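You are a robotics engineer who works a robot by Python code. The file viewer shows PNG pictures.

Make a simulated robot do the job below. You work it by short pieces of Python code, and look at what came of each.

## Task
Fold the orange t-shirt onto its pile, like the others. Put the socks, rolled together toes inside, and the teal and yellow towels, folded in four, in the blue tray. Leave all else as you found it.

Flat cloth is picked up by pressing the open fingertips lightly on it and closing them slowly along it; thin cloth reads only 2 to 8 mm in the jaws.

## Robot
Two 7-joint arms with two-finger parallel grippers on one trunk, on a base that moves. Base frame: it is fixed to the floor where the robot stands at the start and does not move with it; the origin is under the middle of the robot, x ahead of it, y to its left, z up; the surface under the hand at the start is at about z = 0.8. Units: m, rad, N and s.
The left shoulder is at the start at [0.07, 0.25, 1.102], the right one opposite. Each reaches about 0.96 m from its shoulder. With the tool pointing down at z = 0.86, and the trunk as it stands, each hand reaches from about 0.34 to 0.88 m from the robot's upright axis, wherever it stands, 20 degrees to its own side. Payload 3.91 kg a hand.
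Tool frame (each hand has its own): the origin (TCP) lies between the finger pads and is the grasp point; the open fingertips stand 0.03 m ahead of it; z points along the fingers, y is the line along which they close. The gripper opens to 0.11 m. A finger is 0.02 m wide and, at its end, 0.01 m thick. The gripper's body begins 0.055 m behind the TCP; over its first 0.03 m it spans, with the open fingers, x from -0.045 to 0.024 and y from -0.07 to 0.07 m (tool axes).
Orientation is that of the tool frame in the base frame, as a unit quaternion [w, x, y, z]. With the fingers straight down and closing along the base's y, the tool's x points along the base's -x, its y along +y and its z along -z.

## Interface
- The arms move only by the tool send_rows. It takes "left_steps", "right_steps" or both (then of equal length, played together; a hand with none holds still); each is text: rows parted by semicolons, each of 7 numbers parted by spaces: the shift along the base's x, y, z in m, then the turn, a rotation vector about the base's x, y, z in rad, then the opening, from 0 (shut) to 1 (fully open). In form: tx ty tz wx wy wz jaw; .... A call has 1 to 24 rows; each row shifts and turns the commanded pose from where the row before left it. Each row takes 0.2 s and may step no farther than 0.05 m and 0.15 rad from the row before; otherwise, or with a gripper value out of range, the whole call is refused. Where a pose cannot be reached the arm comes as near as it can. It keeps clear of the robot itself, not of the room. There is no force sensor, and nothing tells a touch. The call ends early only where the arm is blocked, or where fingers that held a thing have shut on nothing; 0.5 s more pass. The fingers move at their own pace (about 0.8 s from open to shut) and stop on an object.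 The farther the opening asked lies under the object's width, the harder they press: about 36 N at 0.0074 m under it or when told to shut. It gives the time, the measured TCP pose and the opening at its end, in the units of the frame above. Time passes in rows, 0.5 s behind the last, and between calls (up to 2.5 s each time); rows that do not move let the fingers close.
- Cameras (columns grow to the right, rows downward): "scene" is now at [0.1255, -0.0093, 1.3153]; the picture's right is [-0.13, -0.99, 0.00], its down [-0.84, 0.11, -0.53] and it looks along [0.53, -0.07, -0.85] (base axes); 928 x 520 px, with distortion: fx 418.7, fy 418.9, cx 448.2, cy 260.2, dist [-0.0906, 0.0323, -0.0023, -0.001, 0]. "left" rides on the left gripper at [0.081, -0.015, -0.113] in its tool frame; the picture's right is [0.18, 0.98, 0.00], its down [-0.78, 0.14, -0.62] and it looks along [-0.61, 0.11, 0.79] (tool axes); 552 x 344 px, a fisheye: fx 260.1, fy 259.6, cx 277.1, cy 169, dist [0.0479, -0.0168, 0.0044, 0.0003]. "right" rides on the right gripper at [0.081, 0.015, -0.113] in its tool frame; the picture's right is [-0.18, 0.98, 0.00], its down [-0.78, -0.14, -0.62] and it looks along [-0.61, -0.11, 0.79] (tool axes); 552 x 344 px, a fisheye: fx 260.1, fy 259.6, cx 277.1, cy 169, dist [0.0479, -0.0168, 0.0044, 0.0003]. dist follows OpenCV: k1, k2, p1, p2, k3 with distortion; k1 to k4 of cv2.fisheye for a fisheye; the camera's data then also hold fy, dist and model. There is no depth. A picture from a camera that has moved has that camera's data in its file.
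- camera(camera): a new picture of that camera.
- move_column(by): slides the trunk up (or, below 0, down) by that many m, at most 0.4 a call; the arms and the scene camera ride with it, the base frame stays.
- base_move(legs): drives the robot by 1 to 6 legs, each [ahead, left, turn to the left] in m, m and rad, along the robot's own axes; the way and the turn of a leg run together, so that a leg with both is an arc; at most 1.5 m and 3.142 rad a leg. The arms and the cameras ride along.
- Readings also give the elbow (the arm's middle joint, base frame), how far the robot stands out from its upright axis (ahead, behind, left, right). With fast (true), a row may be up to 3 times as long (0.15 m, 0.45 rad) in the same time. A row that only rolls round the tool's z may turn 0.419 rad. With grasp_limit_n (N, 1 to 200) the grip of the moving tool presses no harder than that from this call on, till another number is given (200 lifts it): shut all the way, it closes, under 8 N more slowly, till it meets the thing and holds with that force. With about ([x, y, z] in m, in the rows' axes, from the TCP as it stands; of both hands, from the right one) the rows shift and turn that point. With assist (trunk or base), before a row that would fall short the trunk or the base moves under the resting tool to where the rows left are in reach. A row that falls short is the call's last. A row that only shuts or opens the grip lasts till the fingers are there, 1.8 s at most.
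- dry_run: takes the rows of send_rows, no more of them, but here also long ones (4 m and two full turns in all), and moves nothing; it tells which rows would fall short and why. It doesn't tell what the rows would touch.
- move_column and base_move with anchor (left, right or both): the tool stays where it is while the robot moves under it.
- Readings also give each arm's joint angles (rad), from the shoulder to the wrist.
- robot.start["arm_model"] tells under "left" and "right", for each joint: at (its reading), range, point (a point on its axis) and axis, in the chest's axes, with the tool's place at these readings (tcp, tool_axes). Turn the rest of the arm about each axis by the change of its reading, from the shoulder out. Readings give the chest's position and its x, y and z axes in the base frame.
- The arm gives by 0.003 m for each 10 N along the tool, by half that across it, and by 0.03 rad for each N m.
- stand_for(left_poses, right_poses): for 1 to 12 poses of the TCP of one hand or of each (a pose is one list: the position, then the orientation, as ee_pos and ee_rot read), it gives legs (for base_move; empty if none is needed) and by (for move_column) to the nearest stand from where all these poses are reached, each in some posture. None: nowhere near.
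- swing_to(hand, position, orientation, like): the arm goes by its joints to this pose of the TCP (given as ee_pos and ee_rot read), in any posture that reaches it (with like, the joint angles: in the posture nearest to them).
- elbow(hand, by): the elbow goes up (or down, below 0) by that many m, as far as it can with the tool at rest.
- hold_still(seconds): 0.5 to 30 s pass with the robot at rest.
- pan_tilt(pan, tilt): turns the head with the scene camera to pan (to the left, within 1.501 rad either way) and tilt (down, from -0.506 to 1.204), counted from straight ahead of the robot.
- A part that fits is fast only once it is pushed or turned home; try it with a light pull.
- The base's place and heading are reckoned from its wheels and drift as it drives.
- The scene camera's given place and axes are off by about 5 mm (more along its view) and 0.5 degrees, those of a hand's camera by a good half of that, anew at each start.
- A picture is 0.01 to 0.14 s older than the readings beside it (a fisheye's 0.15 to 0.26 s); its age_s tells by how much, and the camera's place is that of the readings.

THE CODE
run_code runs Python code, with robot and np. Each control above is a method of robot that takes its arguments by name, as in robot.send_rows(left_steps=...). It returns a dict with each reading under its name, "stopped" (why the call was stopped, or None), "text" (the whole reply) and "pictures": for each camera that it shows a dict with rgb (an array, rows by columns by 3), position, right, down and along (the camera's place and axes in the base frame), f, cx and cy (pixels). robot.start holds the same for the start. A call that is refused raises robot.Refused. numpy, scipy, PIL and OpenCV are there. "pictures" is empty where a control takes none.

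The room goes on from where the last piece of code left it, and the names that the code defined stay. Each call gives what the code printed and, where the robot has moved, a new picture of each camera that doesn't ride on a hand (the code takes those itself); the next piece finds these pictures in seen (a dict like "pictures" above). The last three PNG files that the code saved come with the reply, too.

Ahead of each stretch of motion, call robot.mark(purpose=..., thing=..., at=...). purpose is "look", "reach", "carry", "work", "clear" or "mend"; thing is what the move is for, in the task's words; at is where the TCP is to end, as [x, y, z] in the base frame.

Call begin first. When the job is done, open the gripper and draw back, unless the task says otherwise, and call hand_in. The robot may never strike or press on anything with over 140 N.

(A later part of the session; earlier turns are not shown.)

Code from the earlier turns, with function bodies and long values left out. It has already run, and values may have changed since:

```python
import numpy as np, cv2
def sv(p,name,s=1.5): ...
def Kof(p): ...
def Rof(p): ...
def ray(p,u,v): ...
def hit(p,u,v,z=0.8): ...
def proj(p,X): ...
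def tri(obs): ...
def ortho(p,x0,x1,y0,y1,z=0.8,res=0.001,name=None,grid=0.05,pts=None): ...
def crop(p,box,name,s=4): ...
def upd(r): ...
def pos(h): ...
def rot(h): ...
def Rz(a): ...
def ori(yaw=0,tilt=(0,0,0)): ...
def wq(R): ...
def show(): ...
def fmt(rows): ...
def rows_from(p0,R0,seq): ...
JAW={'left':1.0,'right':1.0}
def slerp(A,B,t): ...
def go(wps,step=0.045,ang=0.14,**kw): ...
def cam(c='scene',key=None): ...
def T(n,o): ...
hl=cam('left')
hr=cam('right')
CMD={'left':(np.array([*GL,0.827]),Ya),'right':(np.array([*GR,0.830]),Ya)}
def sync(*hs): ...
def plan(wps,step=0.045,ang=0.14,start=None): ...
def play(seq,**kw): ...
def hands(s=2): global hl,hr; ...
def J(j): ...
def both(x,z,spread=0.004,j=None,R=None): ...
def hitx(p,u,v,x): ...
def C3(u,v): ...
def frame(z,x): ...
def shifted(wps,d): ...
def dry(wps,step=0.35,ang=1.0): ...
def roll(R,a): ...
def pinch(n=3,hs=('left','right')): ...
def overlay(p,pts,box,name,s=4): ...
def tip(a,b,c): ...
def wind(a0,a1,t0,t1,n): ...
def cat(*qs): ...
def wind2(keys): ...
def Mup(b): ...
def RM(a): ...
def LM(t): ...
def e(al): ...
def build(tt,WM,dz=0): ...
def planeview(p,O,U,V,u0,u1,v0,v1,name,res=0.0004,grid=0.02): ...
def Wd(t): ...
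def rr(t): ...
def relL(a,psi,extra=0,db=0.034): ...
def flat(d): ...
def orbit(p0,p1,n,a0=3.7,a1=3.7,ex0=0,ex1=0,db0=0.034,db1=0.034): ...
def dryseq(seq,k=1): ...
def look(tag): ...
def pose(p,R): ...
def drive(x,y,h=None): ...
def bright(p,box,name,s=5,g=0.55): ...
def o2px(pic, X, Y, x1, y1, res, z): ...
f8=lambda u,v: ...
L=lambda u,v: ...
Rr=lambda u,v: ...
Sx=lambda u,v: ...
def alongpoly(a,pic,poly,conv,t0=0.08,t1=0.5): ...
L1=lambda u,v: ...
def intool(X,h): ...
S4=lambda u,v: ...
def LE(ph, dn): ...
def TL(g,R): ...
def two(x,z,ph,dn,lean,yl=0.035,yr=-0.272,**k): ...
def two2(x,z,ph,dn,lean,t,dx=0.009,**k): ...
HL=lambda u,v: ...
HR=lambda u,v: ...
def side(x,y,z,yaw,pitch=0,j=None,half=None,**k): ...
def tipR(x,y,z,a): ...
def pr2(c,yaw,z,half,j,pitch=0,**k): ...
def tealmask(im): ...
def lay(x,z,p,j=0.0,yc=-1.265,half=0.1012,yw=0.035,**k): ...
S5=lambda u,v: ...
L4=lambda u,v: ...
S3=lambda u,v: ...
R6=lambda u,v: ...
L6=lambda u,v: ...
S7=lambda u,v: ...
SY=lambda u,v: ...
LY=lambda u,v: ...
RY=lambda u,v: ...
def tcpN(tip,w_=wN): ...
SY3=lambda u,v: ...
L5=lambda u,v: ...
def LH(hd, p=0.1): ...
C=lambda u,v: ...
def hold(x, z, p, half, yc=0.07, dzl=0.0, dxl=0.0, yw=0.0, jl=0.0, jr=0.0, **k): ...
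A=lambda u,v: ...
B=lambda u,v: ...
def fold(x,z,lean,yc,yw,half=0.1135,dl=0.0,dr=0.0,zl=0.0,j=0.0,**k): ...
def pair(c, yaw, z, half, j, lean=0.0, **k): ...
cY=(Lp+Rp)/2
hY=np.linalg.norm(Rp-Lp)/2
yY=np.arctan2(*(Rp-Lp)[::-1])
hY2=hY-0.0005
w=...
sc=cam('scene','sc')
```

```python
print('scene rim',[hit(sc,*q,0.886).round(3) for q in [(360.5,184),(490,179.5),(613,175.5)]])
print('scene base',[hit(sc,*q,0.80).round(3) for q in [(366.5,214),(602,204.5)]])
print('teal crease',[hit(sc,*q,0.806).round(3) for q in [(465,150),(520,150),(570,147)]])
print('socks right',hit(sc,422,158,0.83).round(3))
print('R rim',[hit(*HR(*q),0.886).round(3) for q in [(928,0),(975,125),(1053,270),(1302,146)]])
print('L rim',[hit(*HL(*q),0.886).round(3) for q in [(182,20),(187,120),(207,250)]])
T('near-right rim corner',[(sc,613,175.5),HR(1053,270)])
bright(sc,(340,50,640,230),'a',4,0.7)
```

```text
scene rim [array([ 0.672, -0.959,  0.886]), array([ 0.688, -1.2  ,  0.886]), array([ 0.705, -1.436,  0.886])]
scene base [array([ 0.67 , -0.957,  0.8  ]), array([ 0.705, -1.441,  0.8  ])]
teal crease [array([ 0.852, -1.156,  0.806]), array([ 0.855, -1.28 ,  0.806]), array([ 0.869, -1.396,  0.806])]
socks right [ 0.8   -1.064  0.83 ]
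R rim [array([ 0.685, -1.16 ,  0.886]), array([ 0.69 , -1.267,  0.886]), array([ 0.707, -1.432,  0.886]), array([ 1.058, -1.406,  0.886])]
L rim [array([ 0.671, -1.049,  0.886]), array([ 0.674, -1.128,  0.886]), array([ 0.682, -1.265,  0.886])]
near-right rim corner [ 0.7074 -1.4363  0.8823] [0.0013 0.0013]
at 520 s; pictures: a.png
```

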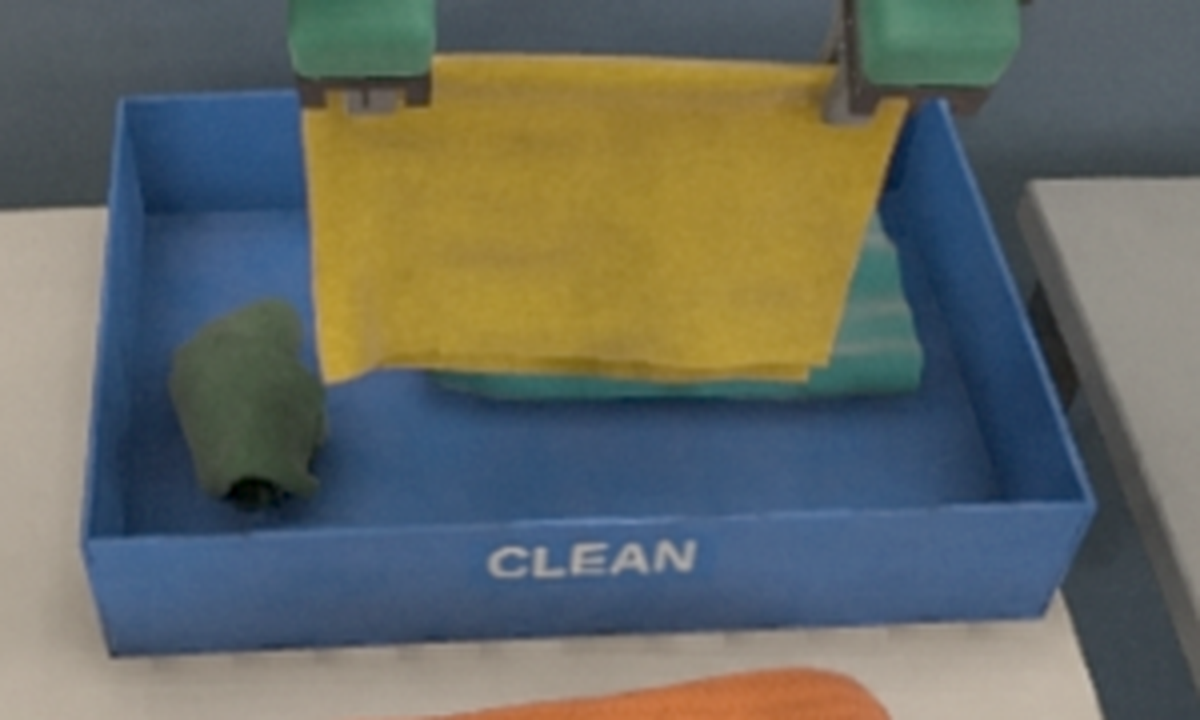

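```python
def ly(x,z,p,j=0.0,**k): return lay(x,z,p,j,yc=-1.250,half=hY2,yw=0.068,**k)
w0=[ly(0.86,1.03,0.75),ly(0.93,0.975,0.92)]
w1=[ly(0.905,0.945,0.92),ly(0.86,0.927,0.88),ly(0.815,0.907,0.72),ly(0.778,0.878,0.5),ly(0.752,0.848,0.3),ly(0.737,0.823,0.13)]
dry(w0+w1)
for wp in w1:
    p,R,_=wp['right']; M=R.as_matrix(); tip=p+0.03*M[:,2]
    f=np.array([np.cos(.068),np.sin(.068),0]); wall=np.array([0.691,-1.25,0.886])+np.array([np.sin(.068),-np.cos(.068),0])*0.096
    print(tip.round(3),'rim in tool (y,z)',(M.T@(wall-p))[1:].round(3))
```

```text
8 rows: every row is in reach
[ 0.912 -1.339  0.949] rim in tool (y,z) [-0.18  -0.102]
[ 0.867 -1.342  0.931] rim in tool (y,z) [-0.142 -0.071]
[ 0.822 -1.345  0.911] rim in tool (y,z) [-0.11  -0.033]
[ 0.785 -1.348  0.882] rim in tool (y,z) [-0.074 -0.015]
[ 0.759 -1.349  0.852] rim in tool (y,z) [-0.048 -0.02 ]
[ 0.744 -1.35   0.827] rim in tool (y,z) [-0.038 -0.034]
at 522 s; pictures: scene
```

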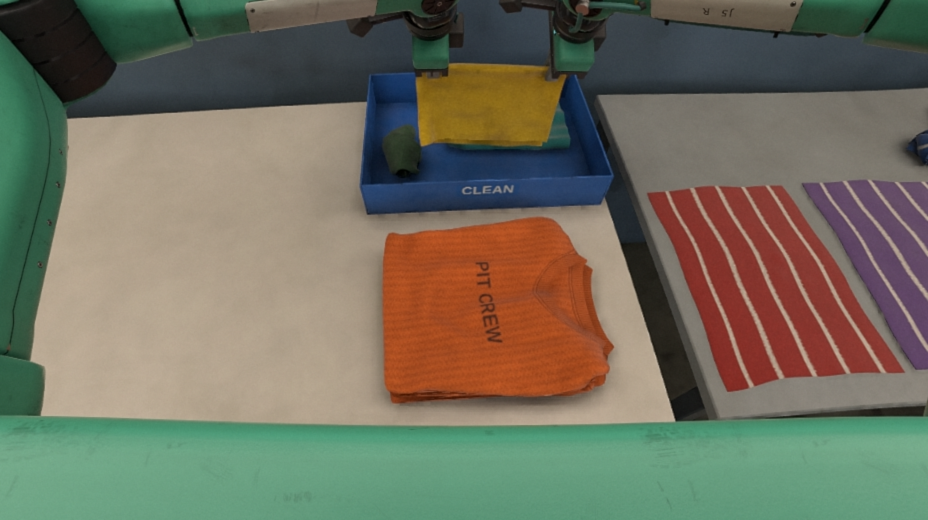

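```python
robot.mark(purpose='carry',thing='yellow towel',at=[float(v) for v in w0[-1]['left'][0]])
go(w0,step=0.03)
show(); sc=cam('scene','sc'); hands()
bright(sc,(340,20,640,230),'a',4,0.7)
```

```text
left rows 7 at [ 0.8999 -1.1498  0.9935] err [ 0.0003 -0.0031  0.0003] rot err 0.009 open 0.0083
right rows 7 at [ 0.9127 -1.3385  0.9972] err [-0.      0.0004  0.    ] rot err 0.006 open 0.0094
left [ 0.8999 -1.1498  0.9935] z [ 0.791  0.049 -0.61 ] y [0.609 0.036 0.792] open 0.0083 q [1.471, -0.066, -1.857, 0.74, 0.787, -0.84, -0.25] elb [0.4753, -0.92, 1.2071]
right [ 0.9127 -1.3385  0.9972] z [ 0.794  0.059 -0.605] y [0.603 0.043 0.796] open 0.0094 q [1.55, 0.457, -1.937, 1.079, -2.29, 0.564, -0.419] elb [0.4579, -1.5353, 1.2369]
base [0.0086, -1.1313, 0.022] chest [0.0207, -1.1352, 1.2515] t 523.7 stopped None
at 524 s; pictures: scene, hands.png, a.png
```

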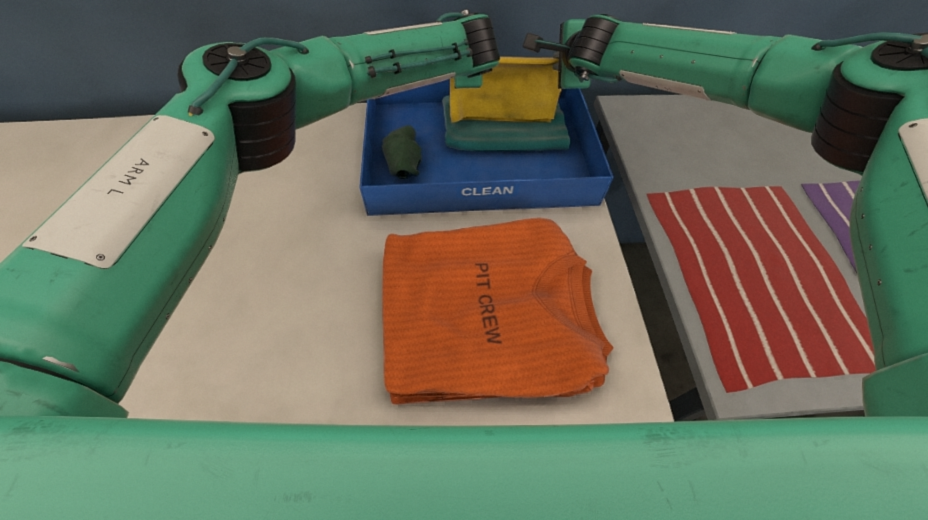

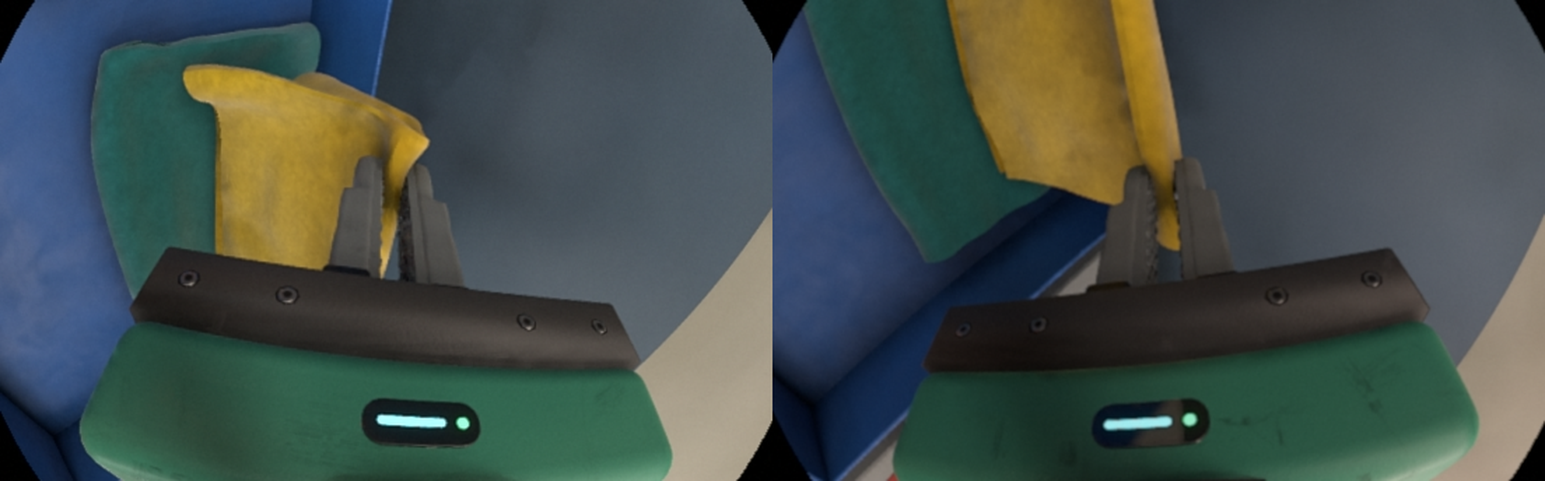

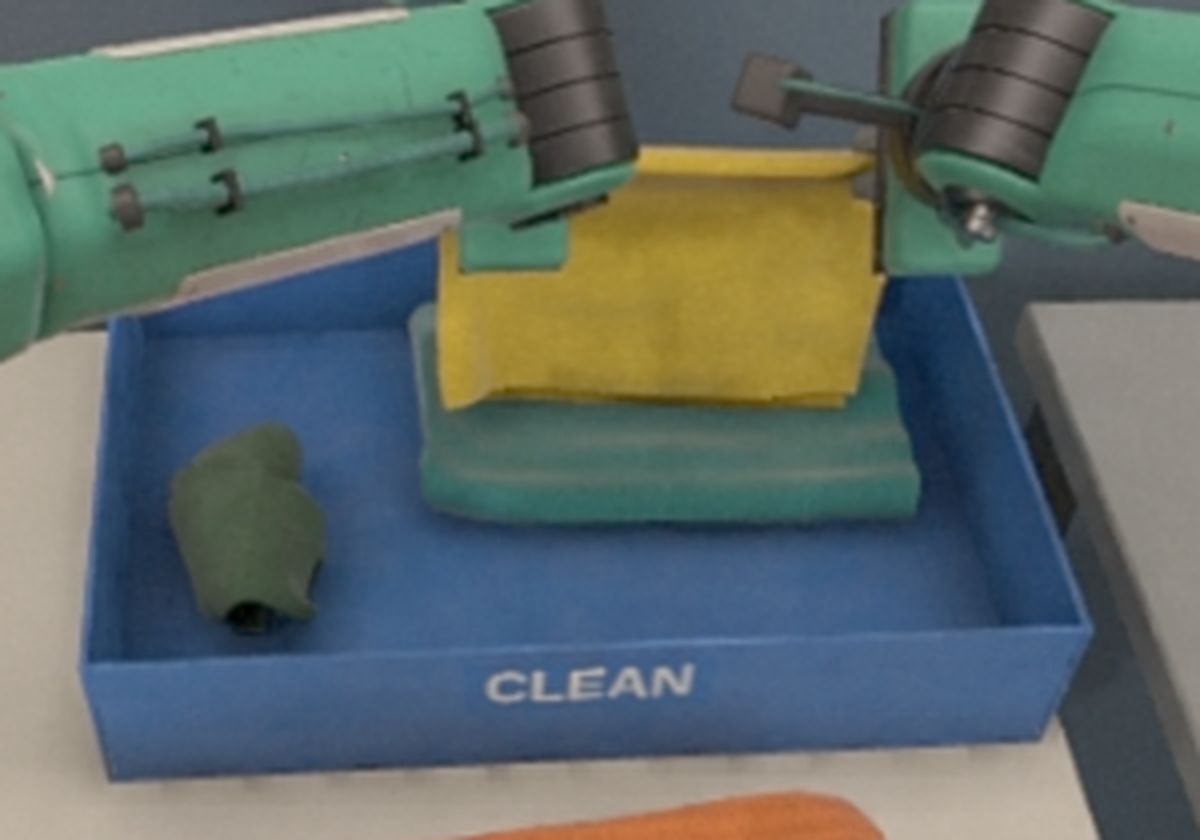

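```python
def ly(x,z,p,j=0.0,**k): return lay(x,z,p,j,yc=-1.249,half=0.0975,yw=0.068,**k)
w1=[ly(0.915,0.950,0.92),ly(0.865,0.933,0.88),ly(0.815,0.910,0.72)]
robot.mark(purpose='carry',thing='yellow towel',at=[0.727,-1.156,0.853])
go(w1,step=0.02)
show(); sc=cam('scene','sc'); hands()
bright(sc,(340,20,640,230),'a',4,0.7)
```

```text
left rows 8 at [ 0.7883 -1.1554  0.9329] err [-0.0003 -0.0034  0.0003] rot err 0.006 open 0.0082
right rows 8 at [ 0.8012 -1.3454  0.9372] err [-0.0007  0.0012  0.0006] rot err 0.007 open 0.0094
left [ 0.7883 -1.1554  0.9329] z [ 0.661  0.043 -0.749] y [0.747 0.047 0.663] open 0.0082 q [1.471, 0.075, -1.89, 1.168, 0.824, -1.038, -0.077] elb [0.476, -0.8628, 1.2011]
right [ 0.8012 -1.3454  0.9372] z [ 0.659  0.052 -0.75 ] y [0.749 0.053 0.661] open 0.0094 q [1.553, 0.616, -1.984, 1.44, -2.286, 0.731, -0.333] elb [0.4298, -1.592, 1.234]
base [0.0085, -1.1313, 0.024] chest [0.0196, -1.1351, 1.2474] t 526.4 stopped None
at 527 s; pictures: scene, hands.png, a.png
```

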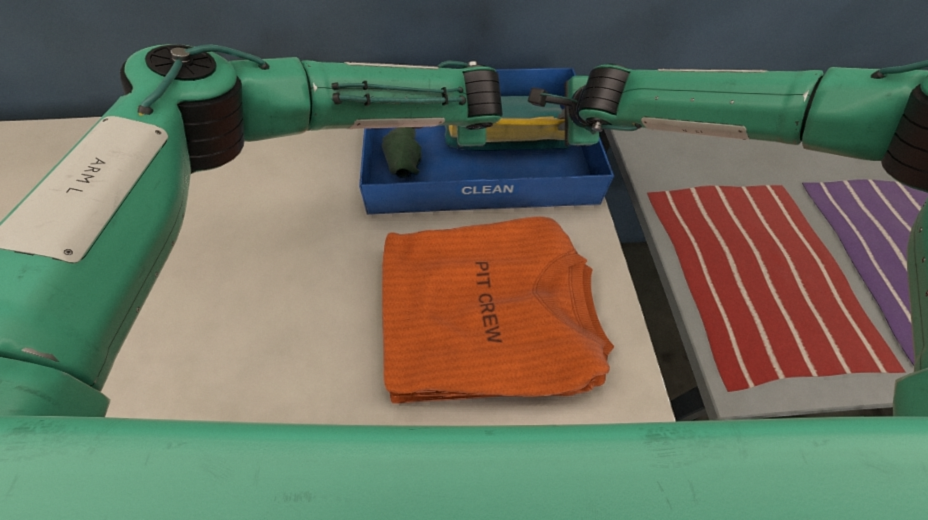

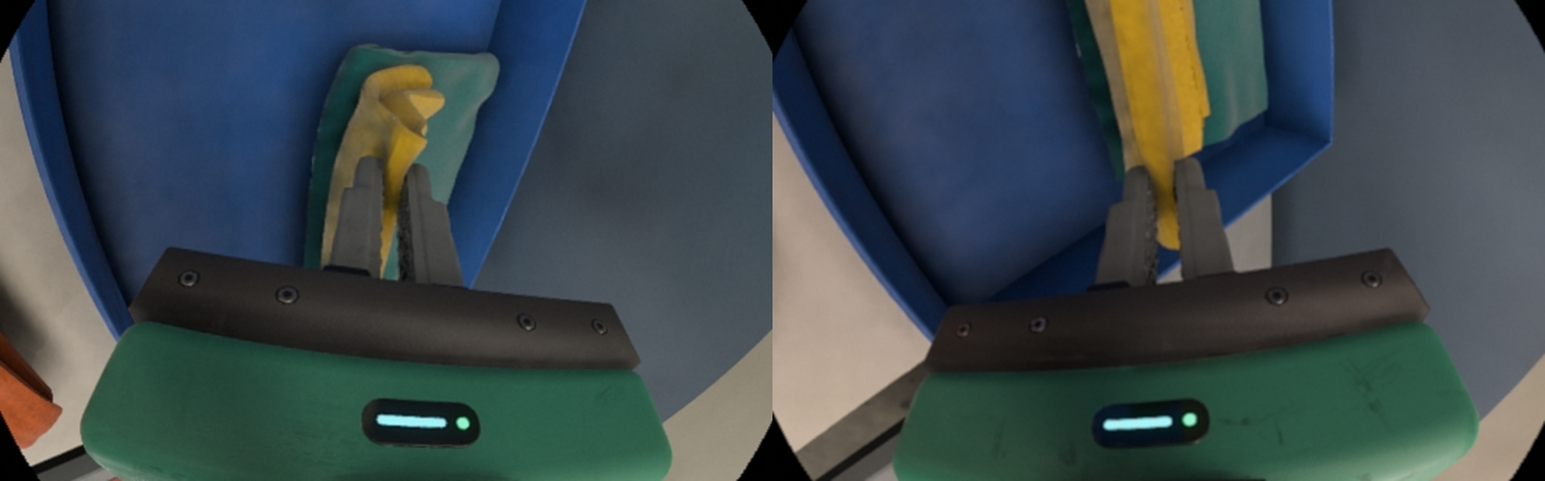

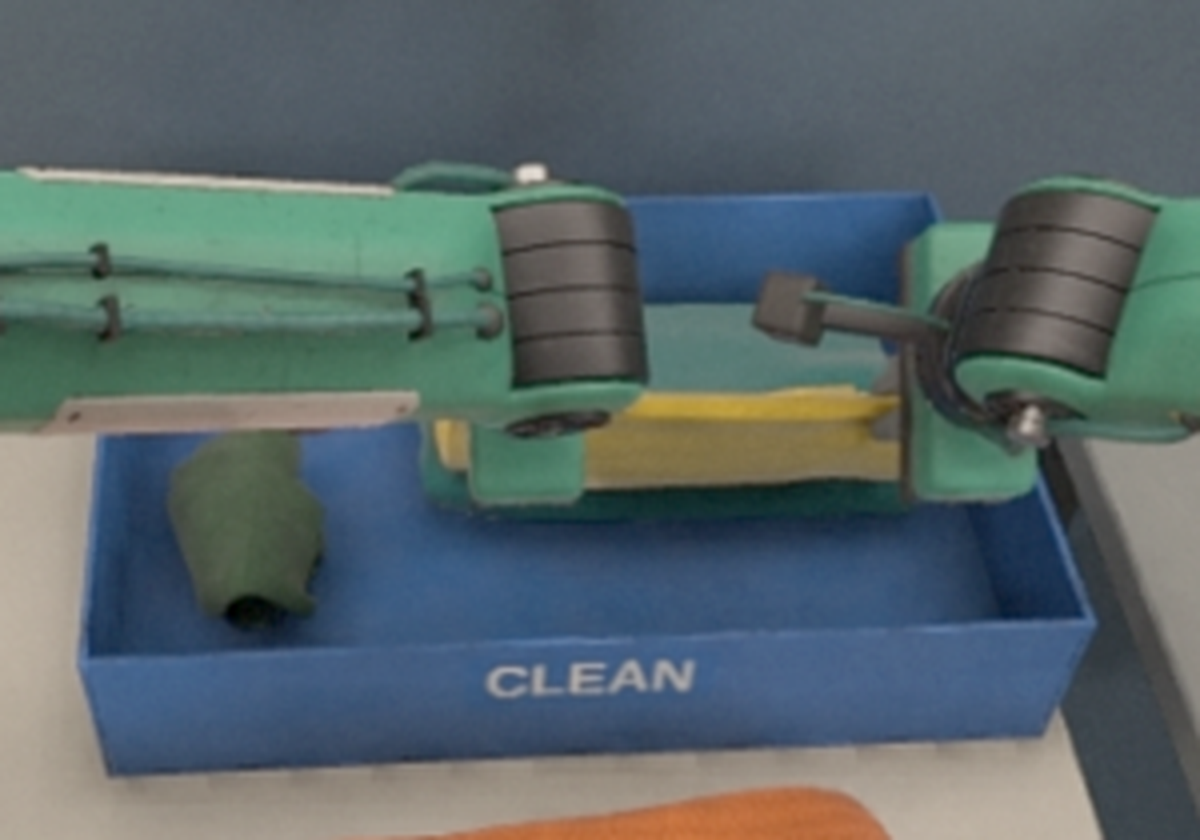

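```python
w2=[ly(0.79,0.878,0.55),ly(0.765,0.845,0.36),ly(0.749,0.827,0.22),ly(0.737,0.822,0.14)]
go(w2,step=0.02)
show(); sc=cam('scene','sc'); hands()
bright(sc,(340,20,640,230),'a',4,0.7)
```

```text
left rows 7 at [ 0.7259 -1.1594  0.8538] err [-0.0003 -0.0031  0.0021] rot err 0.012 open 0.0077
right rows 7 at [ 0.7393 -1.3499  0.8573] err [-0.0001  0.0009  0.0016] rot err 0.010 open 0.0094
left [ 0.7259 -1.1594  0.8538] z [ 0.149  0.005 -0.989] y [0.987 0.063 0.149] open 0.0077 q [1.337, 0.023, -1.756, 0.946, 1.351, -1.196, -0.525] elb [0.467, -0.885, 1.1518]
right [ 0.7393 -1.3499  0.8573] z [ 0.146  0.016 -0.989] y [0.987 0.064 0.147] open 0.0094 q [1.478, 0.527, -1.97, 1.239, -1.604, 1.002, -0.853] elb [0.4453, -1.5611, 1.208]
base [0.0085, -1.1313, 0.024] chest [0.0193, -1.1349, 1.2481] t 528.5 stopped None
at 528 s; pictures: scene, hands.png, a.png
```

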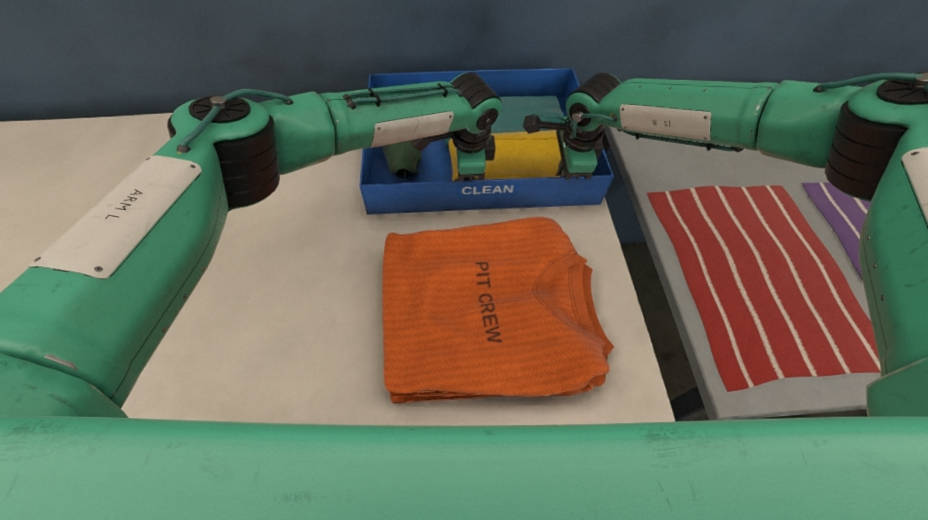

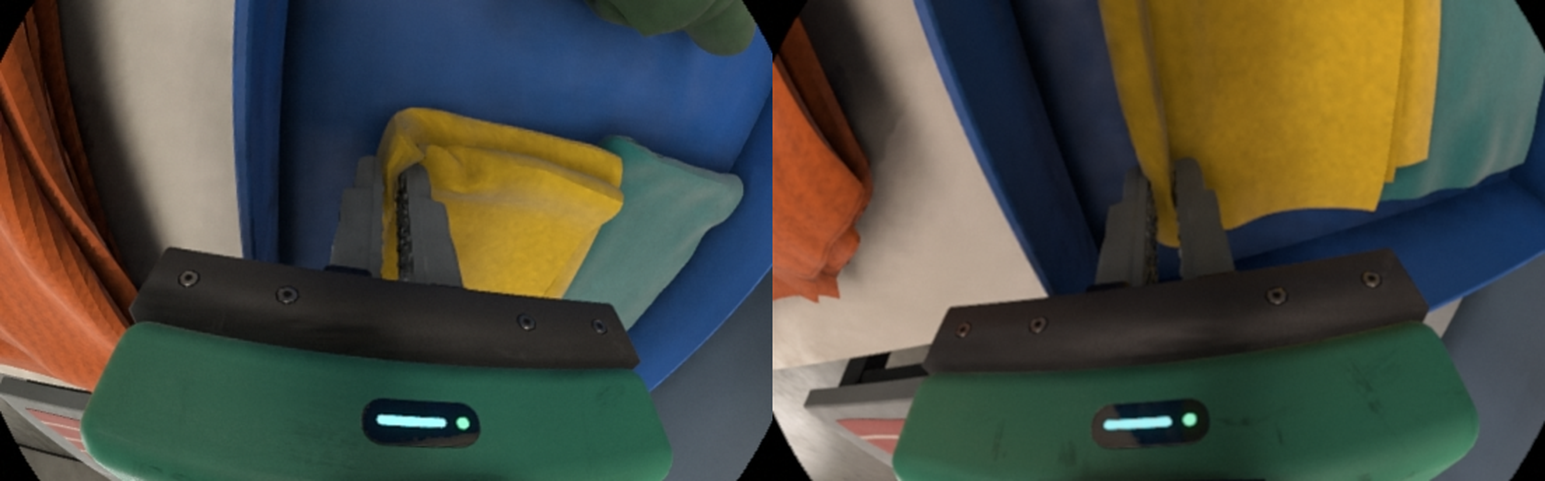

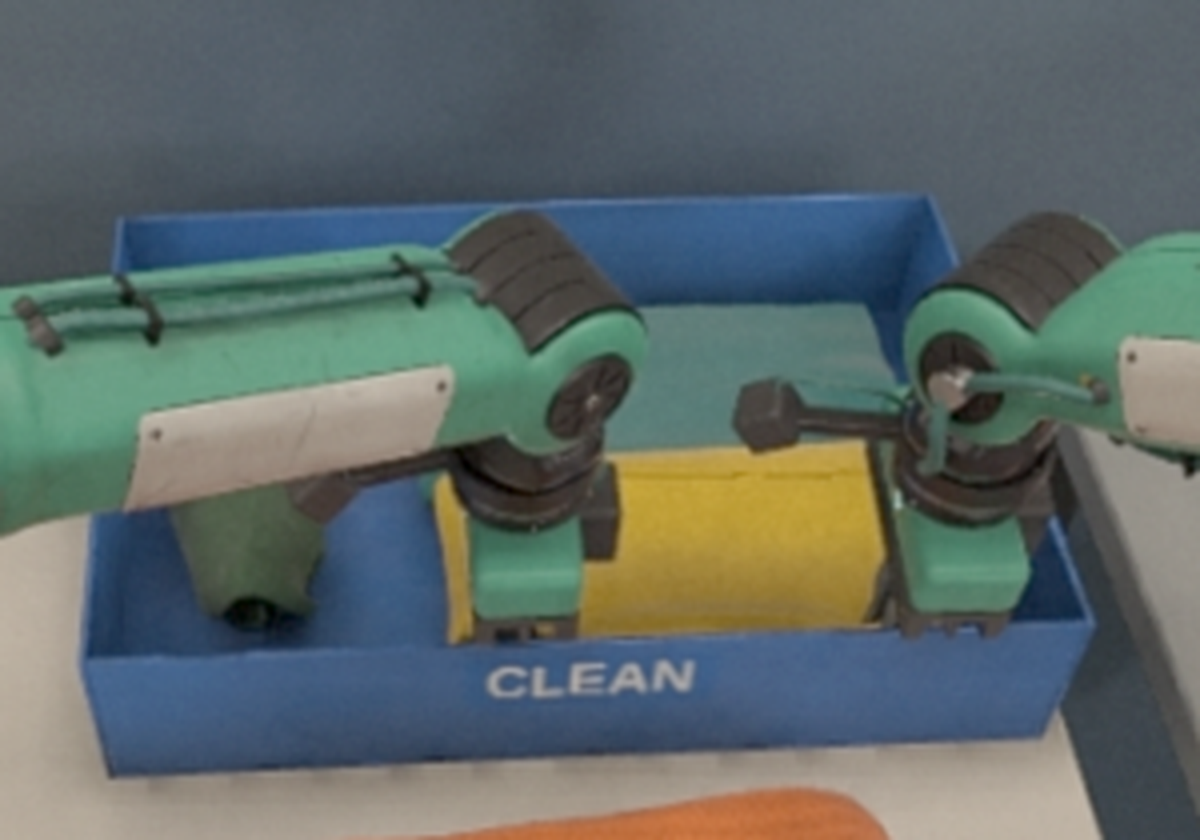

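```python
sc=cam('scene','sc'); hands()
A=lambda u,v:(sc,340+u/4,20+v/4)
T('top corner R',[A(866,472),HR(1377,210)])
T('bottom corner R',[A(863,440),HR(1427,160)])
for z in (0.805,0.82,0.835):
    print(z,'teal near-left',hit(*HL(610,137),z).round(3),'yellow lower end',hit(*HL(622,160),z).round(3),'upper end',hit(*HL(622,203),z).round(3),'teal far-left',hit(*HL(742,180),z).round(3))
print('rim L',[intool(hit(*HL(*q),0.886),'left') for q in [(233,60),(236,160),(243,255)]])
print('rim R',[intool(hit(*HR(*q),0.886),'right') for q in [(915,0),(975,150),(1047,295)]])
print('floor edge L',[hit(*HL(*q),0.803).round(3) for q in [(283,60),(277,200)]])
bright(hl,(230,50,552,230),'b',4,0.7); bright(hr,(200,0,552,230),'c',4,0.7)
```

```text
top corner R [ 0.8166 -1.3438  0.8791] [0.0021 0.0021]
bottom corner R [ 0.9247 -1.3705  0.8068] [0.0001 0.0001]
0.805 teal near-left [ 0.857 -1.114  0.805] yellow lower end [ 0.877 -1.125  0.805] upper end [ 0.9   -1.154  0.805] teal far-left [ 1.046 -1.101  0.805]
0.82 teal near-left [ 0.841 -1.111  0.82 ] yellow lower end [ 0.859 -1.121  0.82 ] upper end [ 0.88  -1.147  0.82 ] teal far-left [ 1.012 -1.099  0.82 ]
0.835 teal near-left [ 0.825 -1.108  0.835] yellow lower end [ 0.841 -1.117  0.835] upper end [ 0.86  -1.14   0.835] teal far-left [ 0.978 -1.097  0.835]
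rim L [array([ 0.0638, -0.0429, -0.0394]), array([ 0.0405, -0.0426, -0.0392]), array([ 0.0108, -0.0427, -0.0391])]
rim R [array([ 0.0958, -0.0391, -0.0342]), array([ 0.0558, -0.0383, -0.0343]), array([ 0.0031, -0.0381, -0.0347])]
floor edge L [array([ 0.677, -1.116,  0.803]), array([ 0.681, -1.188,  0.803])]
at 528 s; pictures: hands.png, b.png, c.png
```

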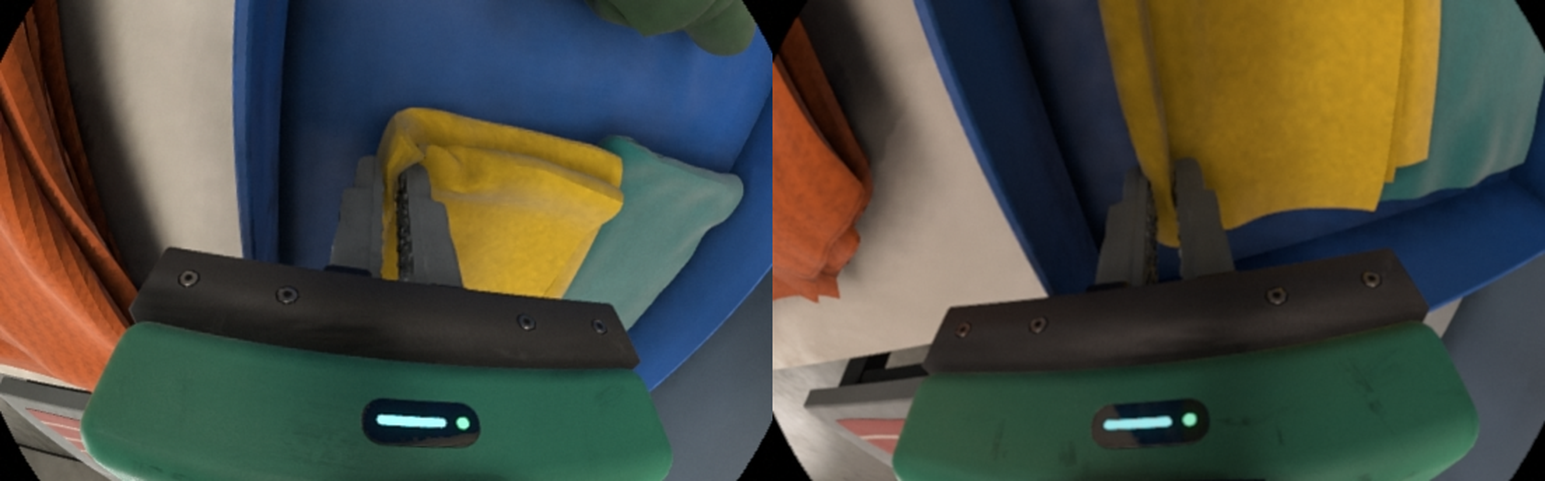

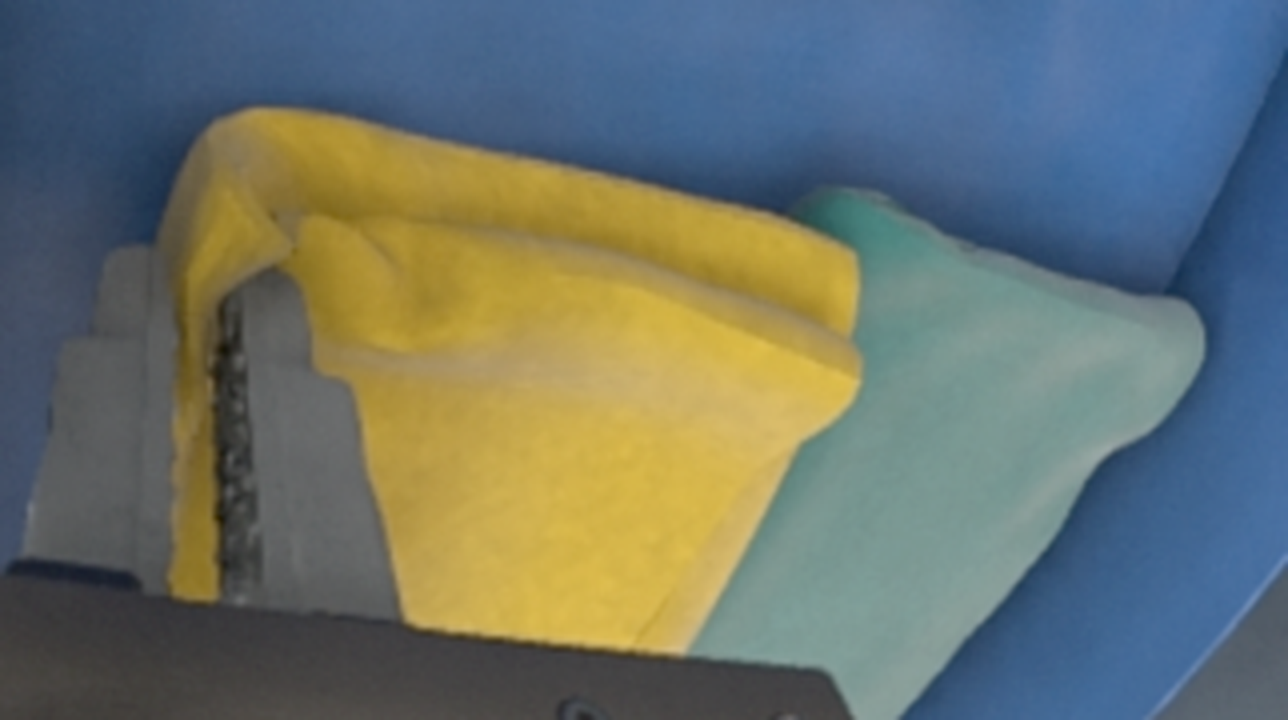

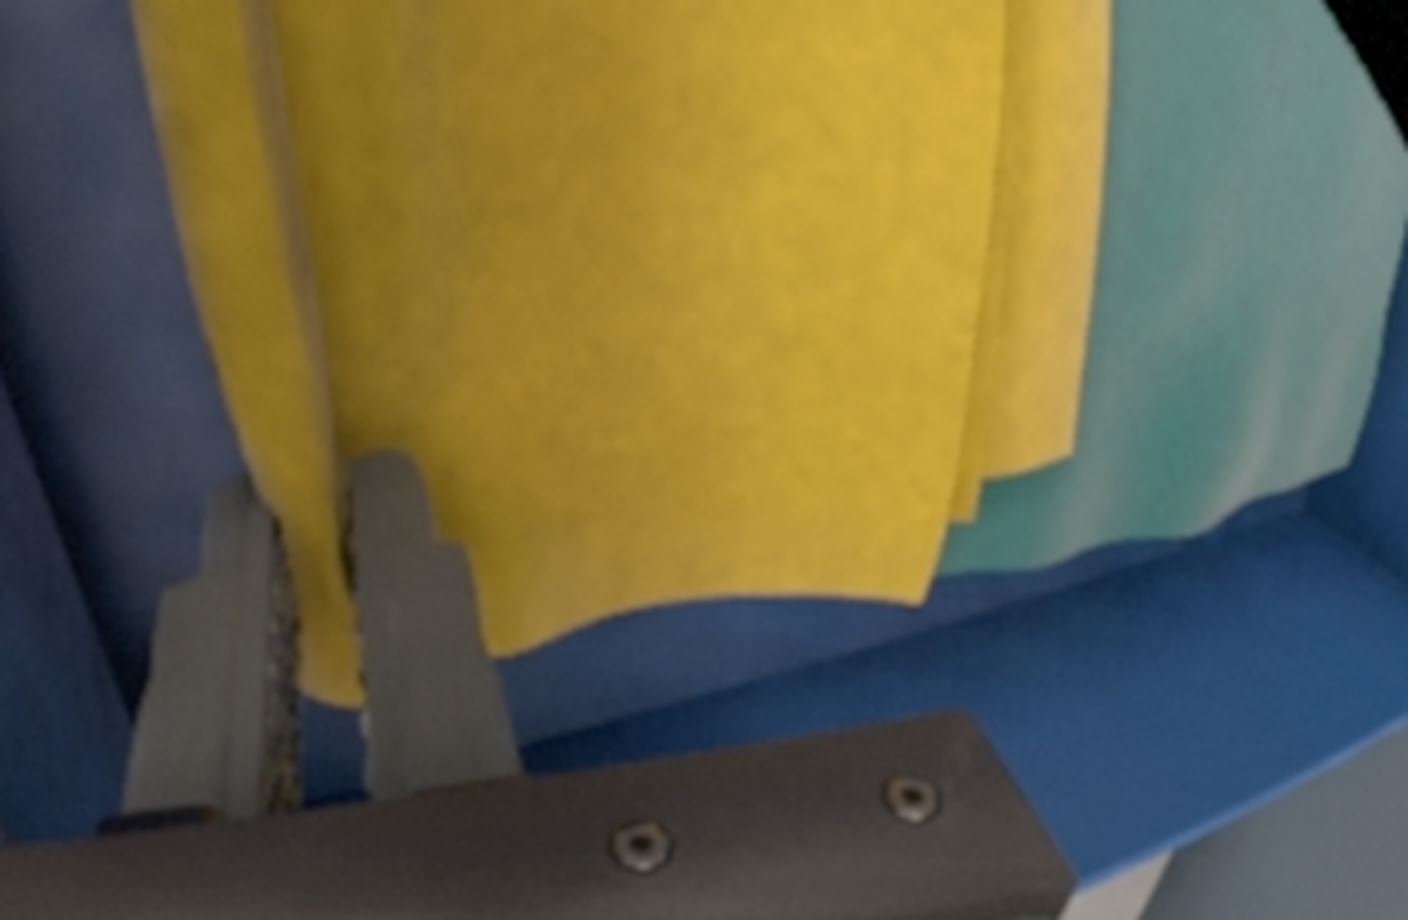

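```python
C=lambda u,v:(hr,200+u/4,v/4); B=lambda u,v:(hl,230+u/4,50+v/4)
for nm,q,zs in [('L1 corner',(922,603),(0.83,0.84)),('L2 corner',(975,520),(0.827,0.837)),('L3 corner',(1073,455),(0.825,0.835)),('L1 mid',(1003,20),(0.83,0.84)),('L3 mid',(1110,20),(0.825,0.835)),('crease',(330,700),(0.845,0.85))]:
    print(nm,[hit(*C(*q),z).round(3) for z in zs])
for nm,q in [('L1',(640,645)),('L3',(690,650)),('up loop',(860,375)),('low loop',(858,275))]:
    print('left cam',nm,[hit(*B(*q),z).round(3) for z in (0.825,0.835,0.845)])
for nm,q in [('L1 corner',(866,472)),('L3 corner',(863,440)),('L1 mid',(640,477)),('L3 mid',(640,452))]:
    print('scene',nm,[hit(*A(*q),z).round(3) for z in (0.825,0.835,0.845)])
```

```text
L1 corner [array([ 0.865, -1.386,  0.83 ]), array([ 0.856, -1.378,  0.84 ])]
L2 corner [array([ 0.877, -1.37 ,  0.827]), array([ 0.867, -1.363,  0.837])]
L3 corner [array([ 0.905, -1.359,  0.825]), array([ 0.893, -1.353,  0.835])]
L1 mid [array([ 0.863, -1.273,  0.83 ]), array([ 0.854, -1.273,  0.84 ])]
L3 mid [array([ 0.895, -1.271,  0.825]), array([ 0.884, -1.271,  0.835])]
crease [array([ 0.741, -1.371,  0.845]), array([ 0.741, -1.367,  0.85 ])]
left cam L1 [array([ 0.861, -1.226,  0.825]), array([ 0.849, -1.216,  0.835]), array([ 0.836, -1.205,  0.845])]
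left cam L3 [array([ 0.879, -1.228,  0.825]), array([ 0.865, -1.217,  0.835]), array([ 0.852, -1.206,  0.845])]
left cam up loop [array([ 0.873, -1.144,  0.825]), array([ 0.86 , -1.139,  0.835]), array([ 0.847, -1.134,  0.845])]
left cam low loop [array([ 0.856, -1.123,  0.825]), array([ 0.844, -1.12 ,  0.835]), array([ 0.832, -1.117,  0.845])]
scene L1 corner [array([ 0.876, -1.362,  0.825]), array([ 0.864, -1.358,  0.835]), array([ 0.853, -1.355,  0.845])]
scene L3 corner [array([ 0.903, -1.364,  0.825]), array([ 0.891, -1.36 ,  0.835]), array([ 0.879, -1.357,  0.845])]
scene L1 mid [array([ 0.868, -1.234,  0.825]), array([ 0.856, -1.233,  0.835]), array([ 0.845, -1.231,  0.845])]
scene L3 mid [array([ 0.888, -1.235,  0.825]), array([ 0.877, -1.234,  0.835]), array([ 0.865, -1.232,  0.845])]
at 528 s; pictures: none, as the robot has not moved
```

```python
def tipp(x,y,z,p,yw,j=0.0):
    R=Rz(yw)*ori(-np.pi/2,(0,-p,0)); return (np.array([x,y,z])-0.03*R.as_matrix()[:,2],R,j)
for h in ('left','right'): print(h,(CMD[h][0]+0.03*CMD[h][1].as_matrix()[:,2]).round(4))
wa={'left':tipp(0.718,-1.1568,0.821,0.02,0.068),'right':tipp(0.7315,-1.3512,0.824,0.02,0.068),'n':2}
wb={'left':tipp(0.721,-1.1568,0.821,0.08,0.12),'right':tipp(0.7535,-1.3490,0.8225,0.22,0.15),'n':4}
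robot.mark(purpose='work',thing='yellow towel',at=[float(v) for v in wb['right'][0]])
go([wa,wb])
show(); sc=cam('scene','sc'); hands()
bright(hl,(230,50,552,230),'b',3.5,0.7); bright(hr,(200,0,552,230),'c',3.5,0.7)
```

```text
left [ 0.7304 -1.156   0.822 ]
right [ 0.7436 -1.3506  0.826 ]
left rows 6 at [ 0.718  -1.1603  0.8534] err [-0.0006 -0.0032  0.0025] rot err 0.008 open 0.0077
right rows 6 at [ 0.7457 -1.3499  0.8537] err [-0.0013  0.0001  0.0019] rot err 0.006 open 0.0094
left [ 0.718  -1.1603  0.8534] z [ 0.083  0.006 -0.997] y [0.99  0.113 0.083] open 0.0077 q [1.325, 0.01, -1.731, 0.913, 1.395, -1.246, -0.518] elb [0.4661, -0.8911, 1.149]
right [ 0.7457 -1.3499  0.8537] z [ 0.213  0.037 -0.976] y [0.965 0.146 0.216] open 0.0094 q [1.48, 0.536, -1.995, 1.255, -1.648, 0.918, -0.901] elb [0.4431, -1.5639, 1.2089]
base [0.0085, -1.1313, 0.024] chest [0.0185, -1.1352, 1.2484] t 530.2 stopped None
at 530 s; pictures: scene, hands.png, b.png, c.png
```

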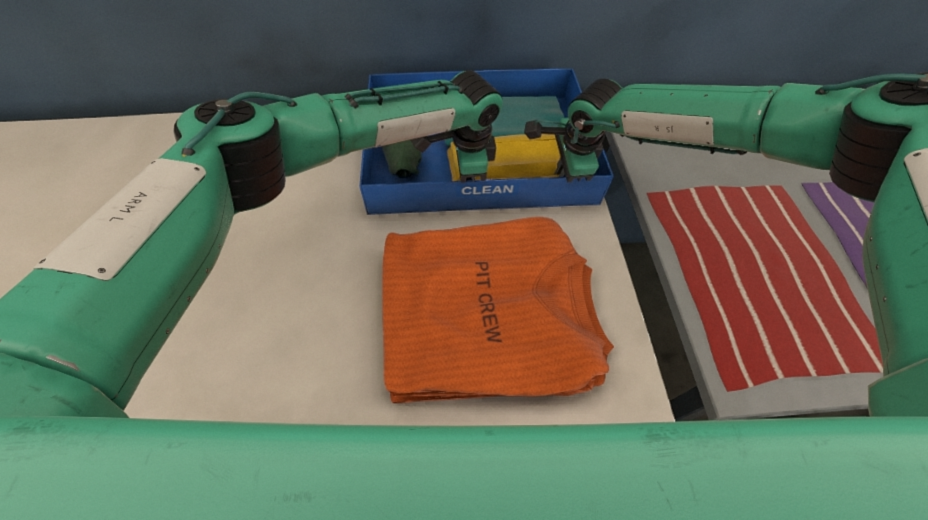

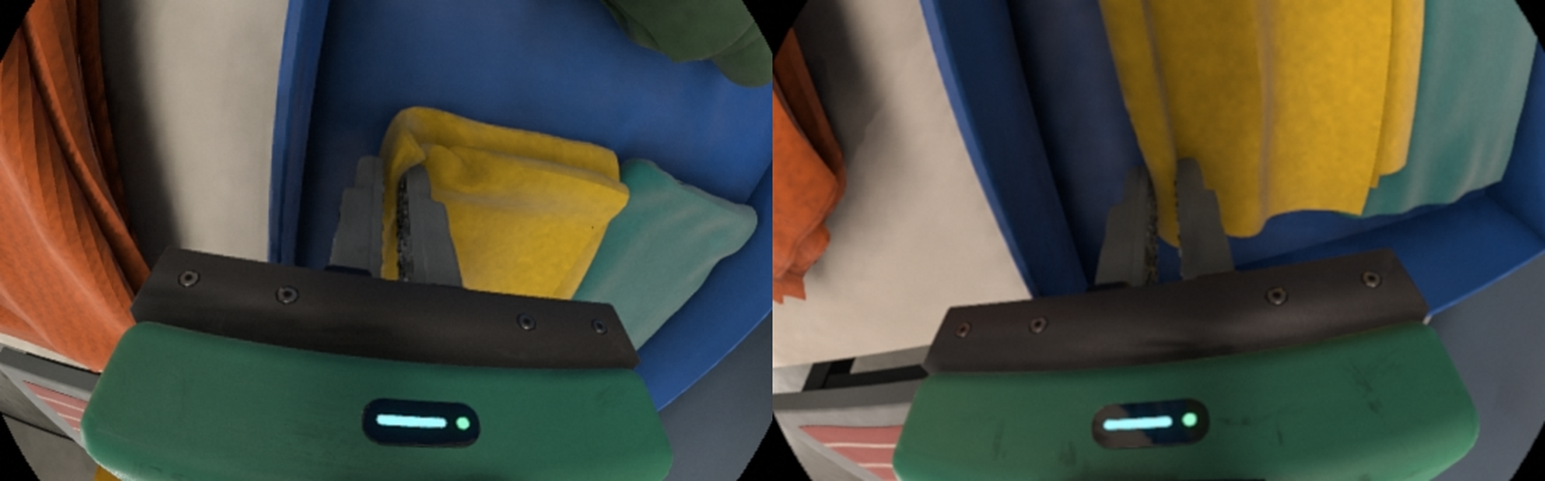

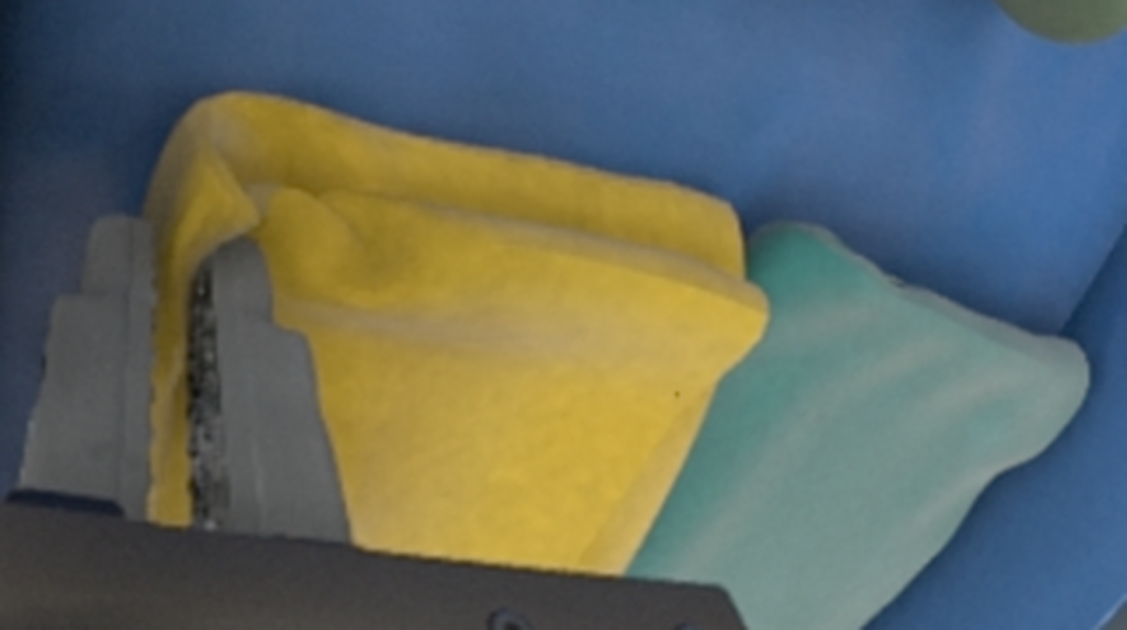

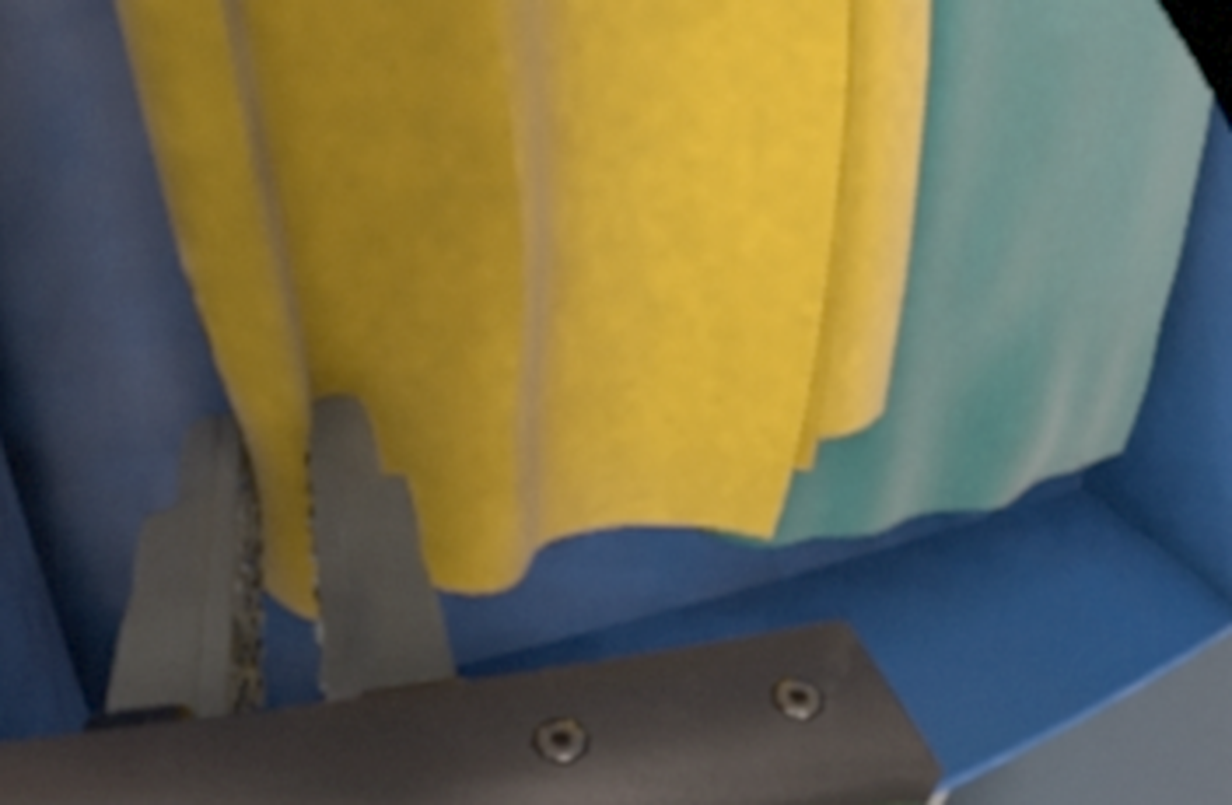

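```python
sc=cam('scene','sc'); hands()
C=lambda u,v:(hr,200+u/3.5,v/3.5); B=lambda u,v:(hl,230+u/3.5,50+v/3.5)
for nm,q in [('L1 corner',(772,540)),('L2 corner',(812,468)),('L3 corner',(880,412)),('L1 mid',(848,20)),('L3 mid',(930,20)),('teal corner',(745,545))]:
    print(nm,[hit(*C(*q),z).round(3) for z in (0.815,0.825,0.835,0.845)])
bright(sc,(430,110,600,200),'a',8,0.7)
bright(hr,(380,0,500,180),'c',6,0.8)
```

```text
L1 corner [array([ 0.887, -1.393,  0.815]), array([ 0.876, -1.385,  0.825]), array([ 0.865, -1.377,  0.835]), array([ 0.855, -1.369,  0.845])]
L2 corner [array([ 0.894, -1.372,  0.815]), array([ 0.883, -1.365,  0.825]), array([ 0.872, -1.359,  0.835]), array([ 0.86 , -1.352,  0.845])]
L3 corner [array([ 0.914, -1.357,  0.815]), array([ 0.902, -1.352,  0.825]), array([ 0.889, -1.346,  0.835]), array([ 0.877, -1.341,  0.845])]
L1 mid [array([ 0.877, -1.264,  0.815]), array([ 0.867, -1.264,  0.825]), array([ 0.857, -1.265,  0.835]), array([ 0.847, -1.265,  0.845])]
L3 mid [array([ 0.904, -1.259,  0.815]), array([ 0.892, -1.26 ,  0.825]), array([ 0.88 , -1.261,  0.835]), array([ 0.868, -1.262,  0.845])]
teal corner [array([ 0.877, -1.393,  0.815]), array([ 0.867, -1.385,  0.825]), array([ 0.857, -1.377,  0.835]), array([ 0.847, -1.369,  0.845])]
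at 530 s; pictures: hands.png, a.png, c.png
```

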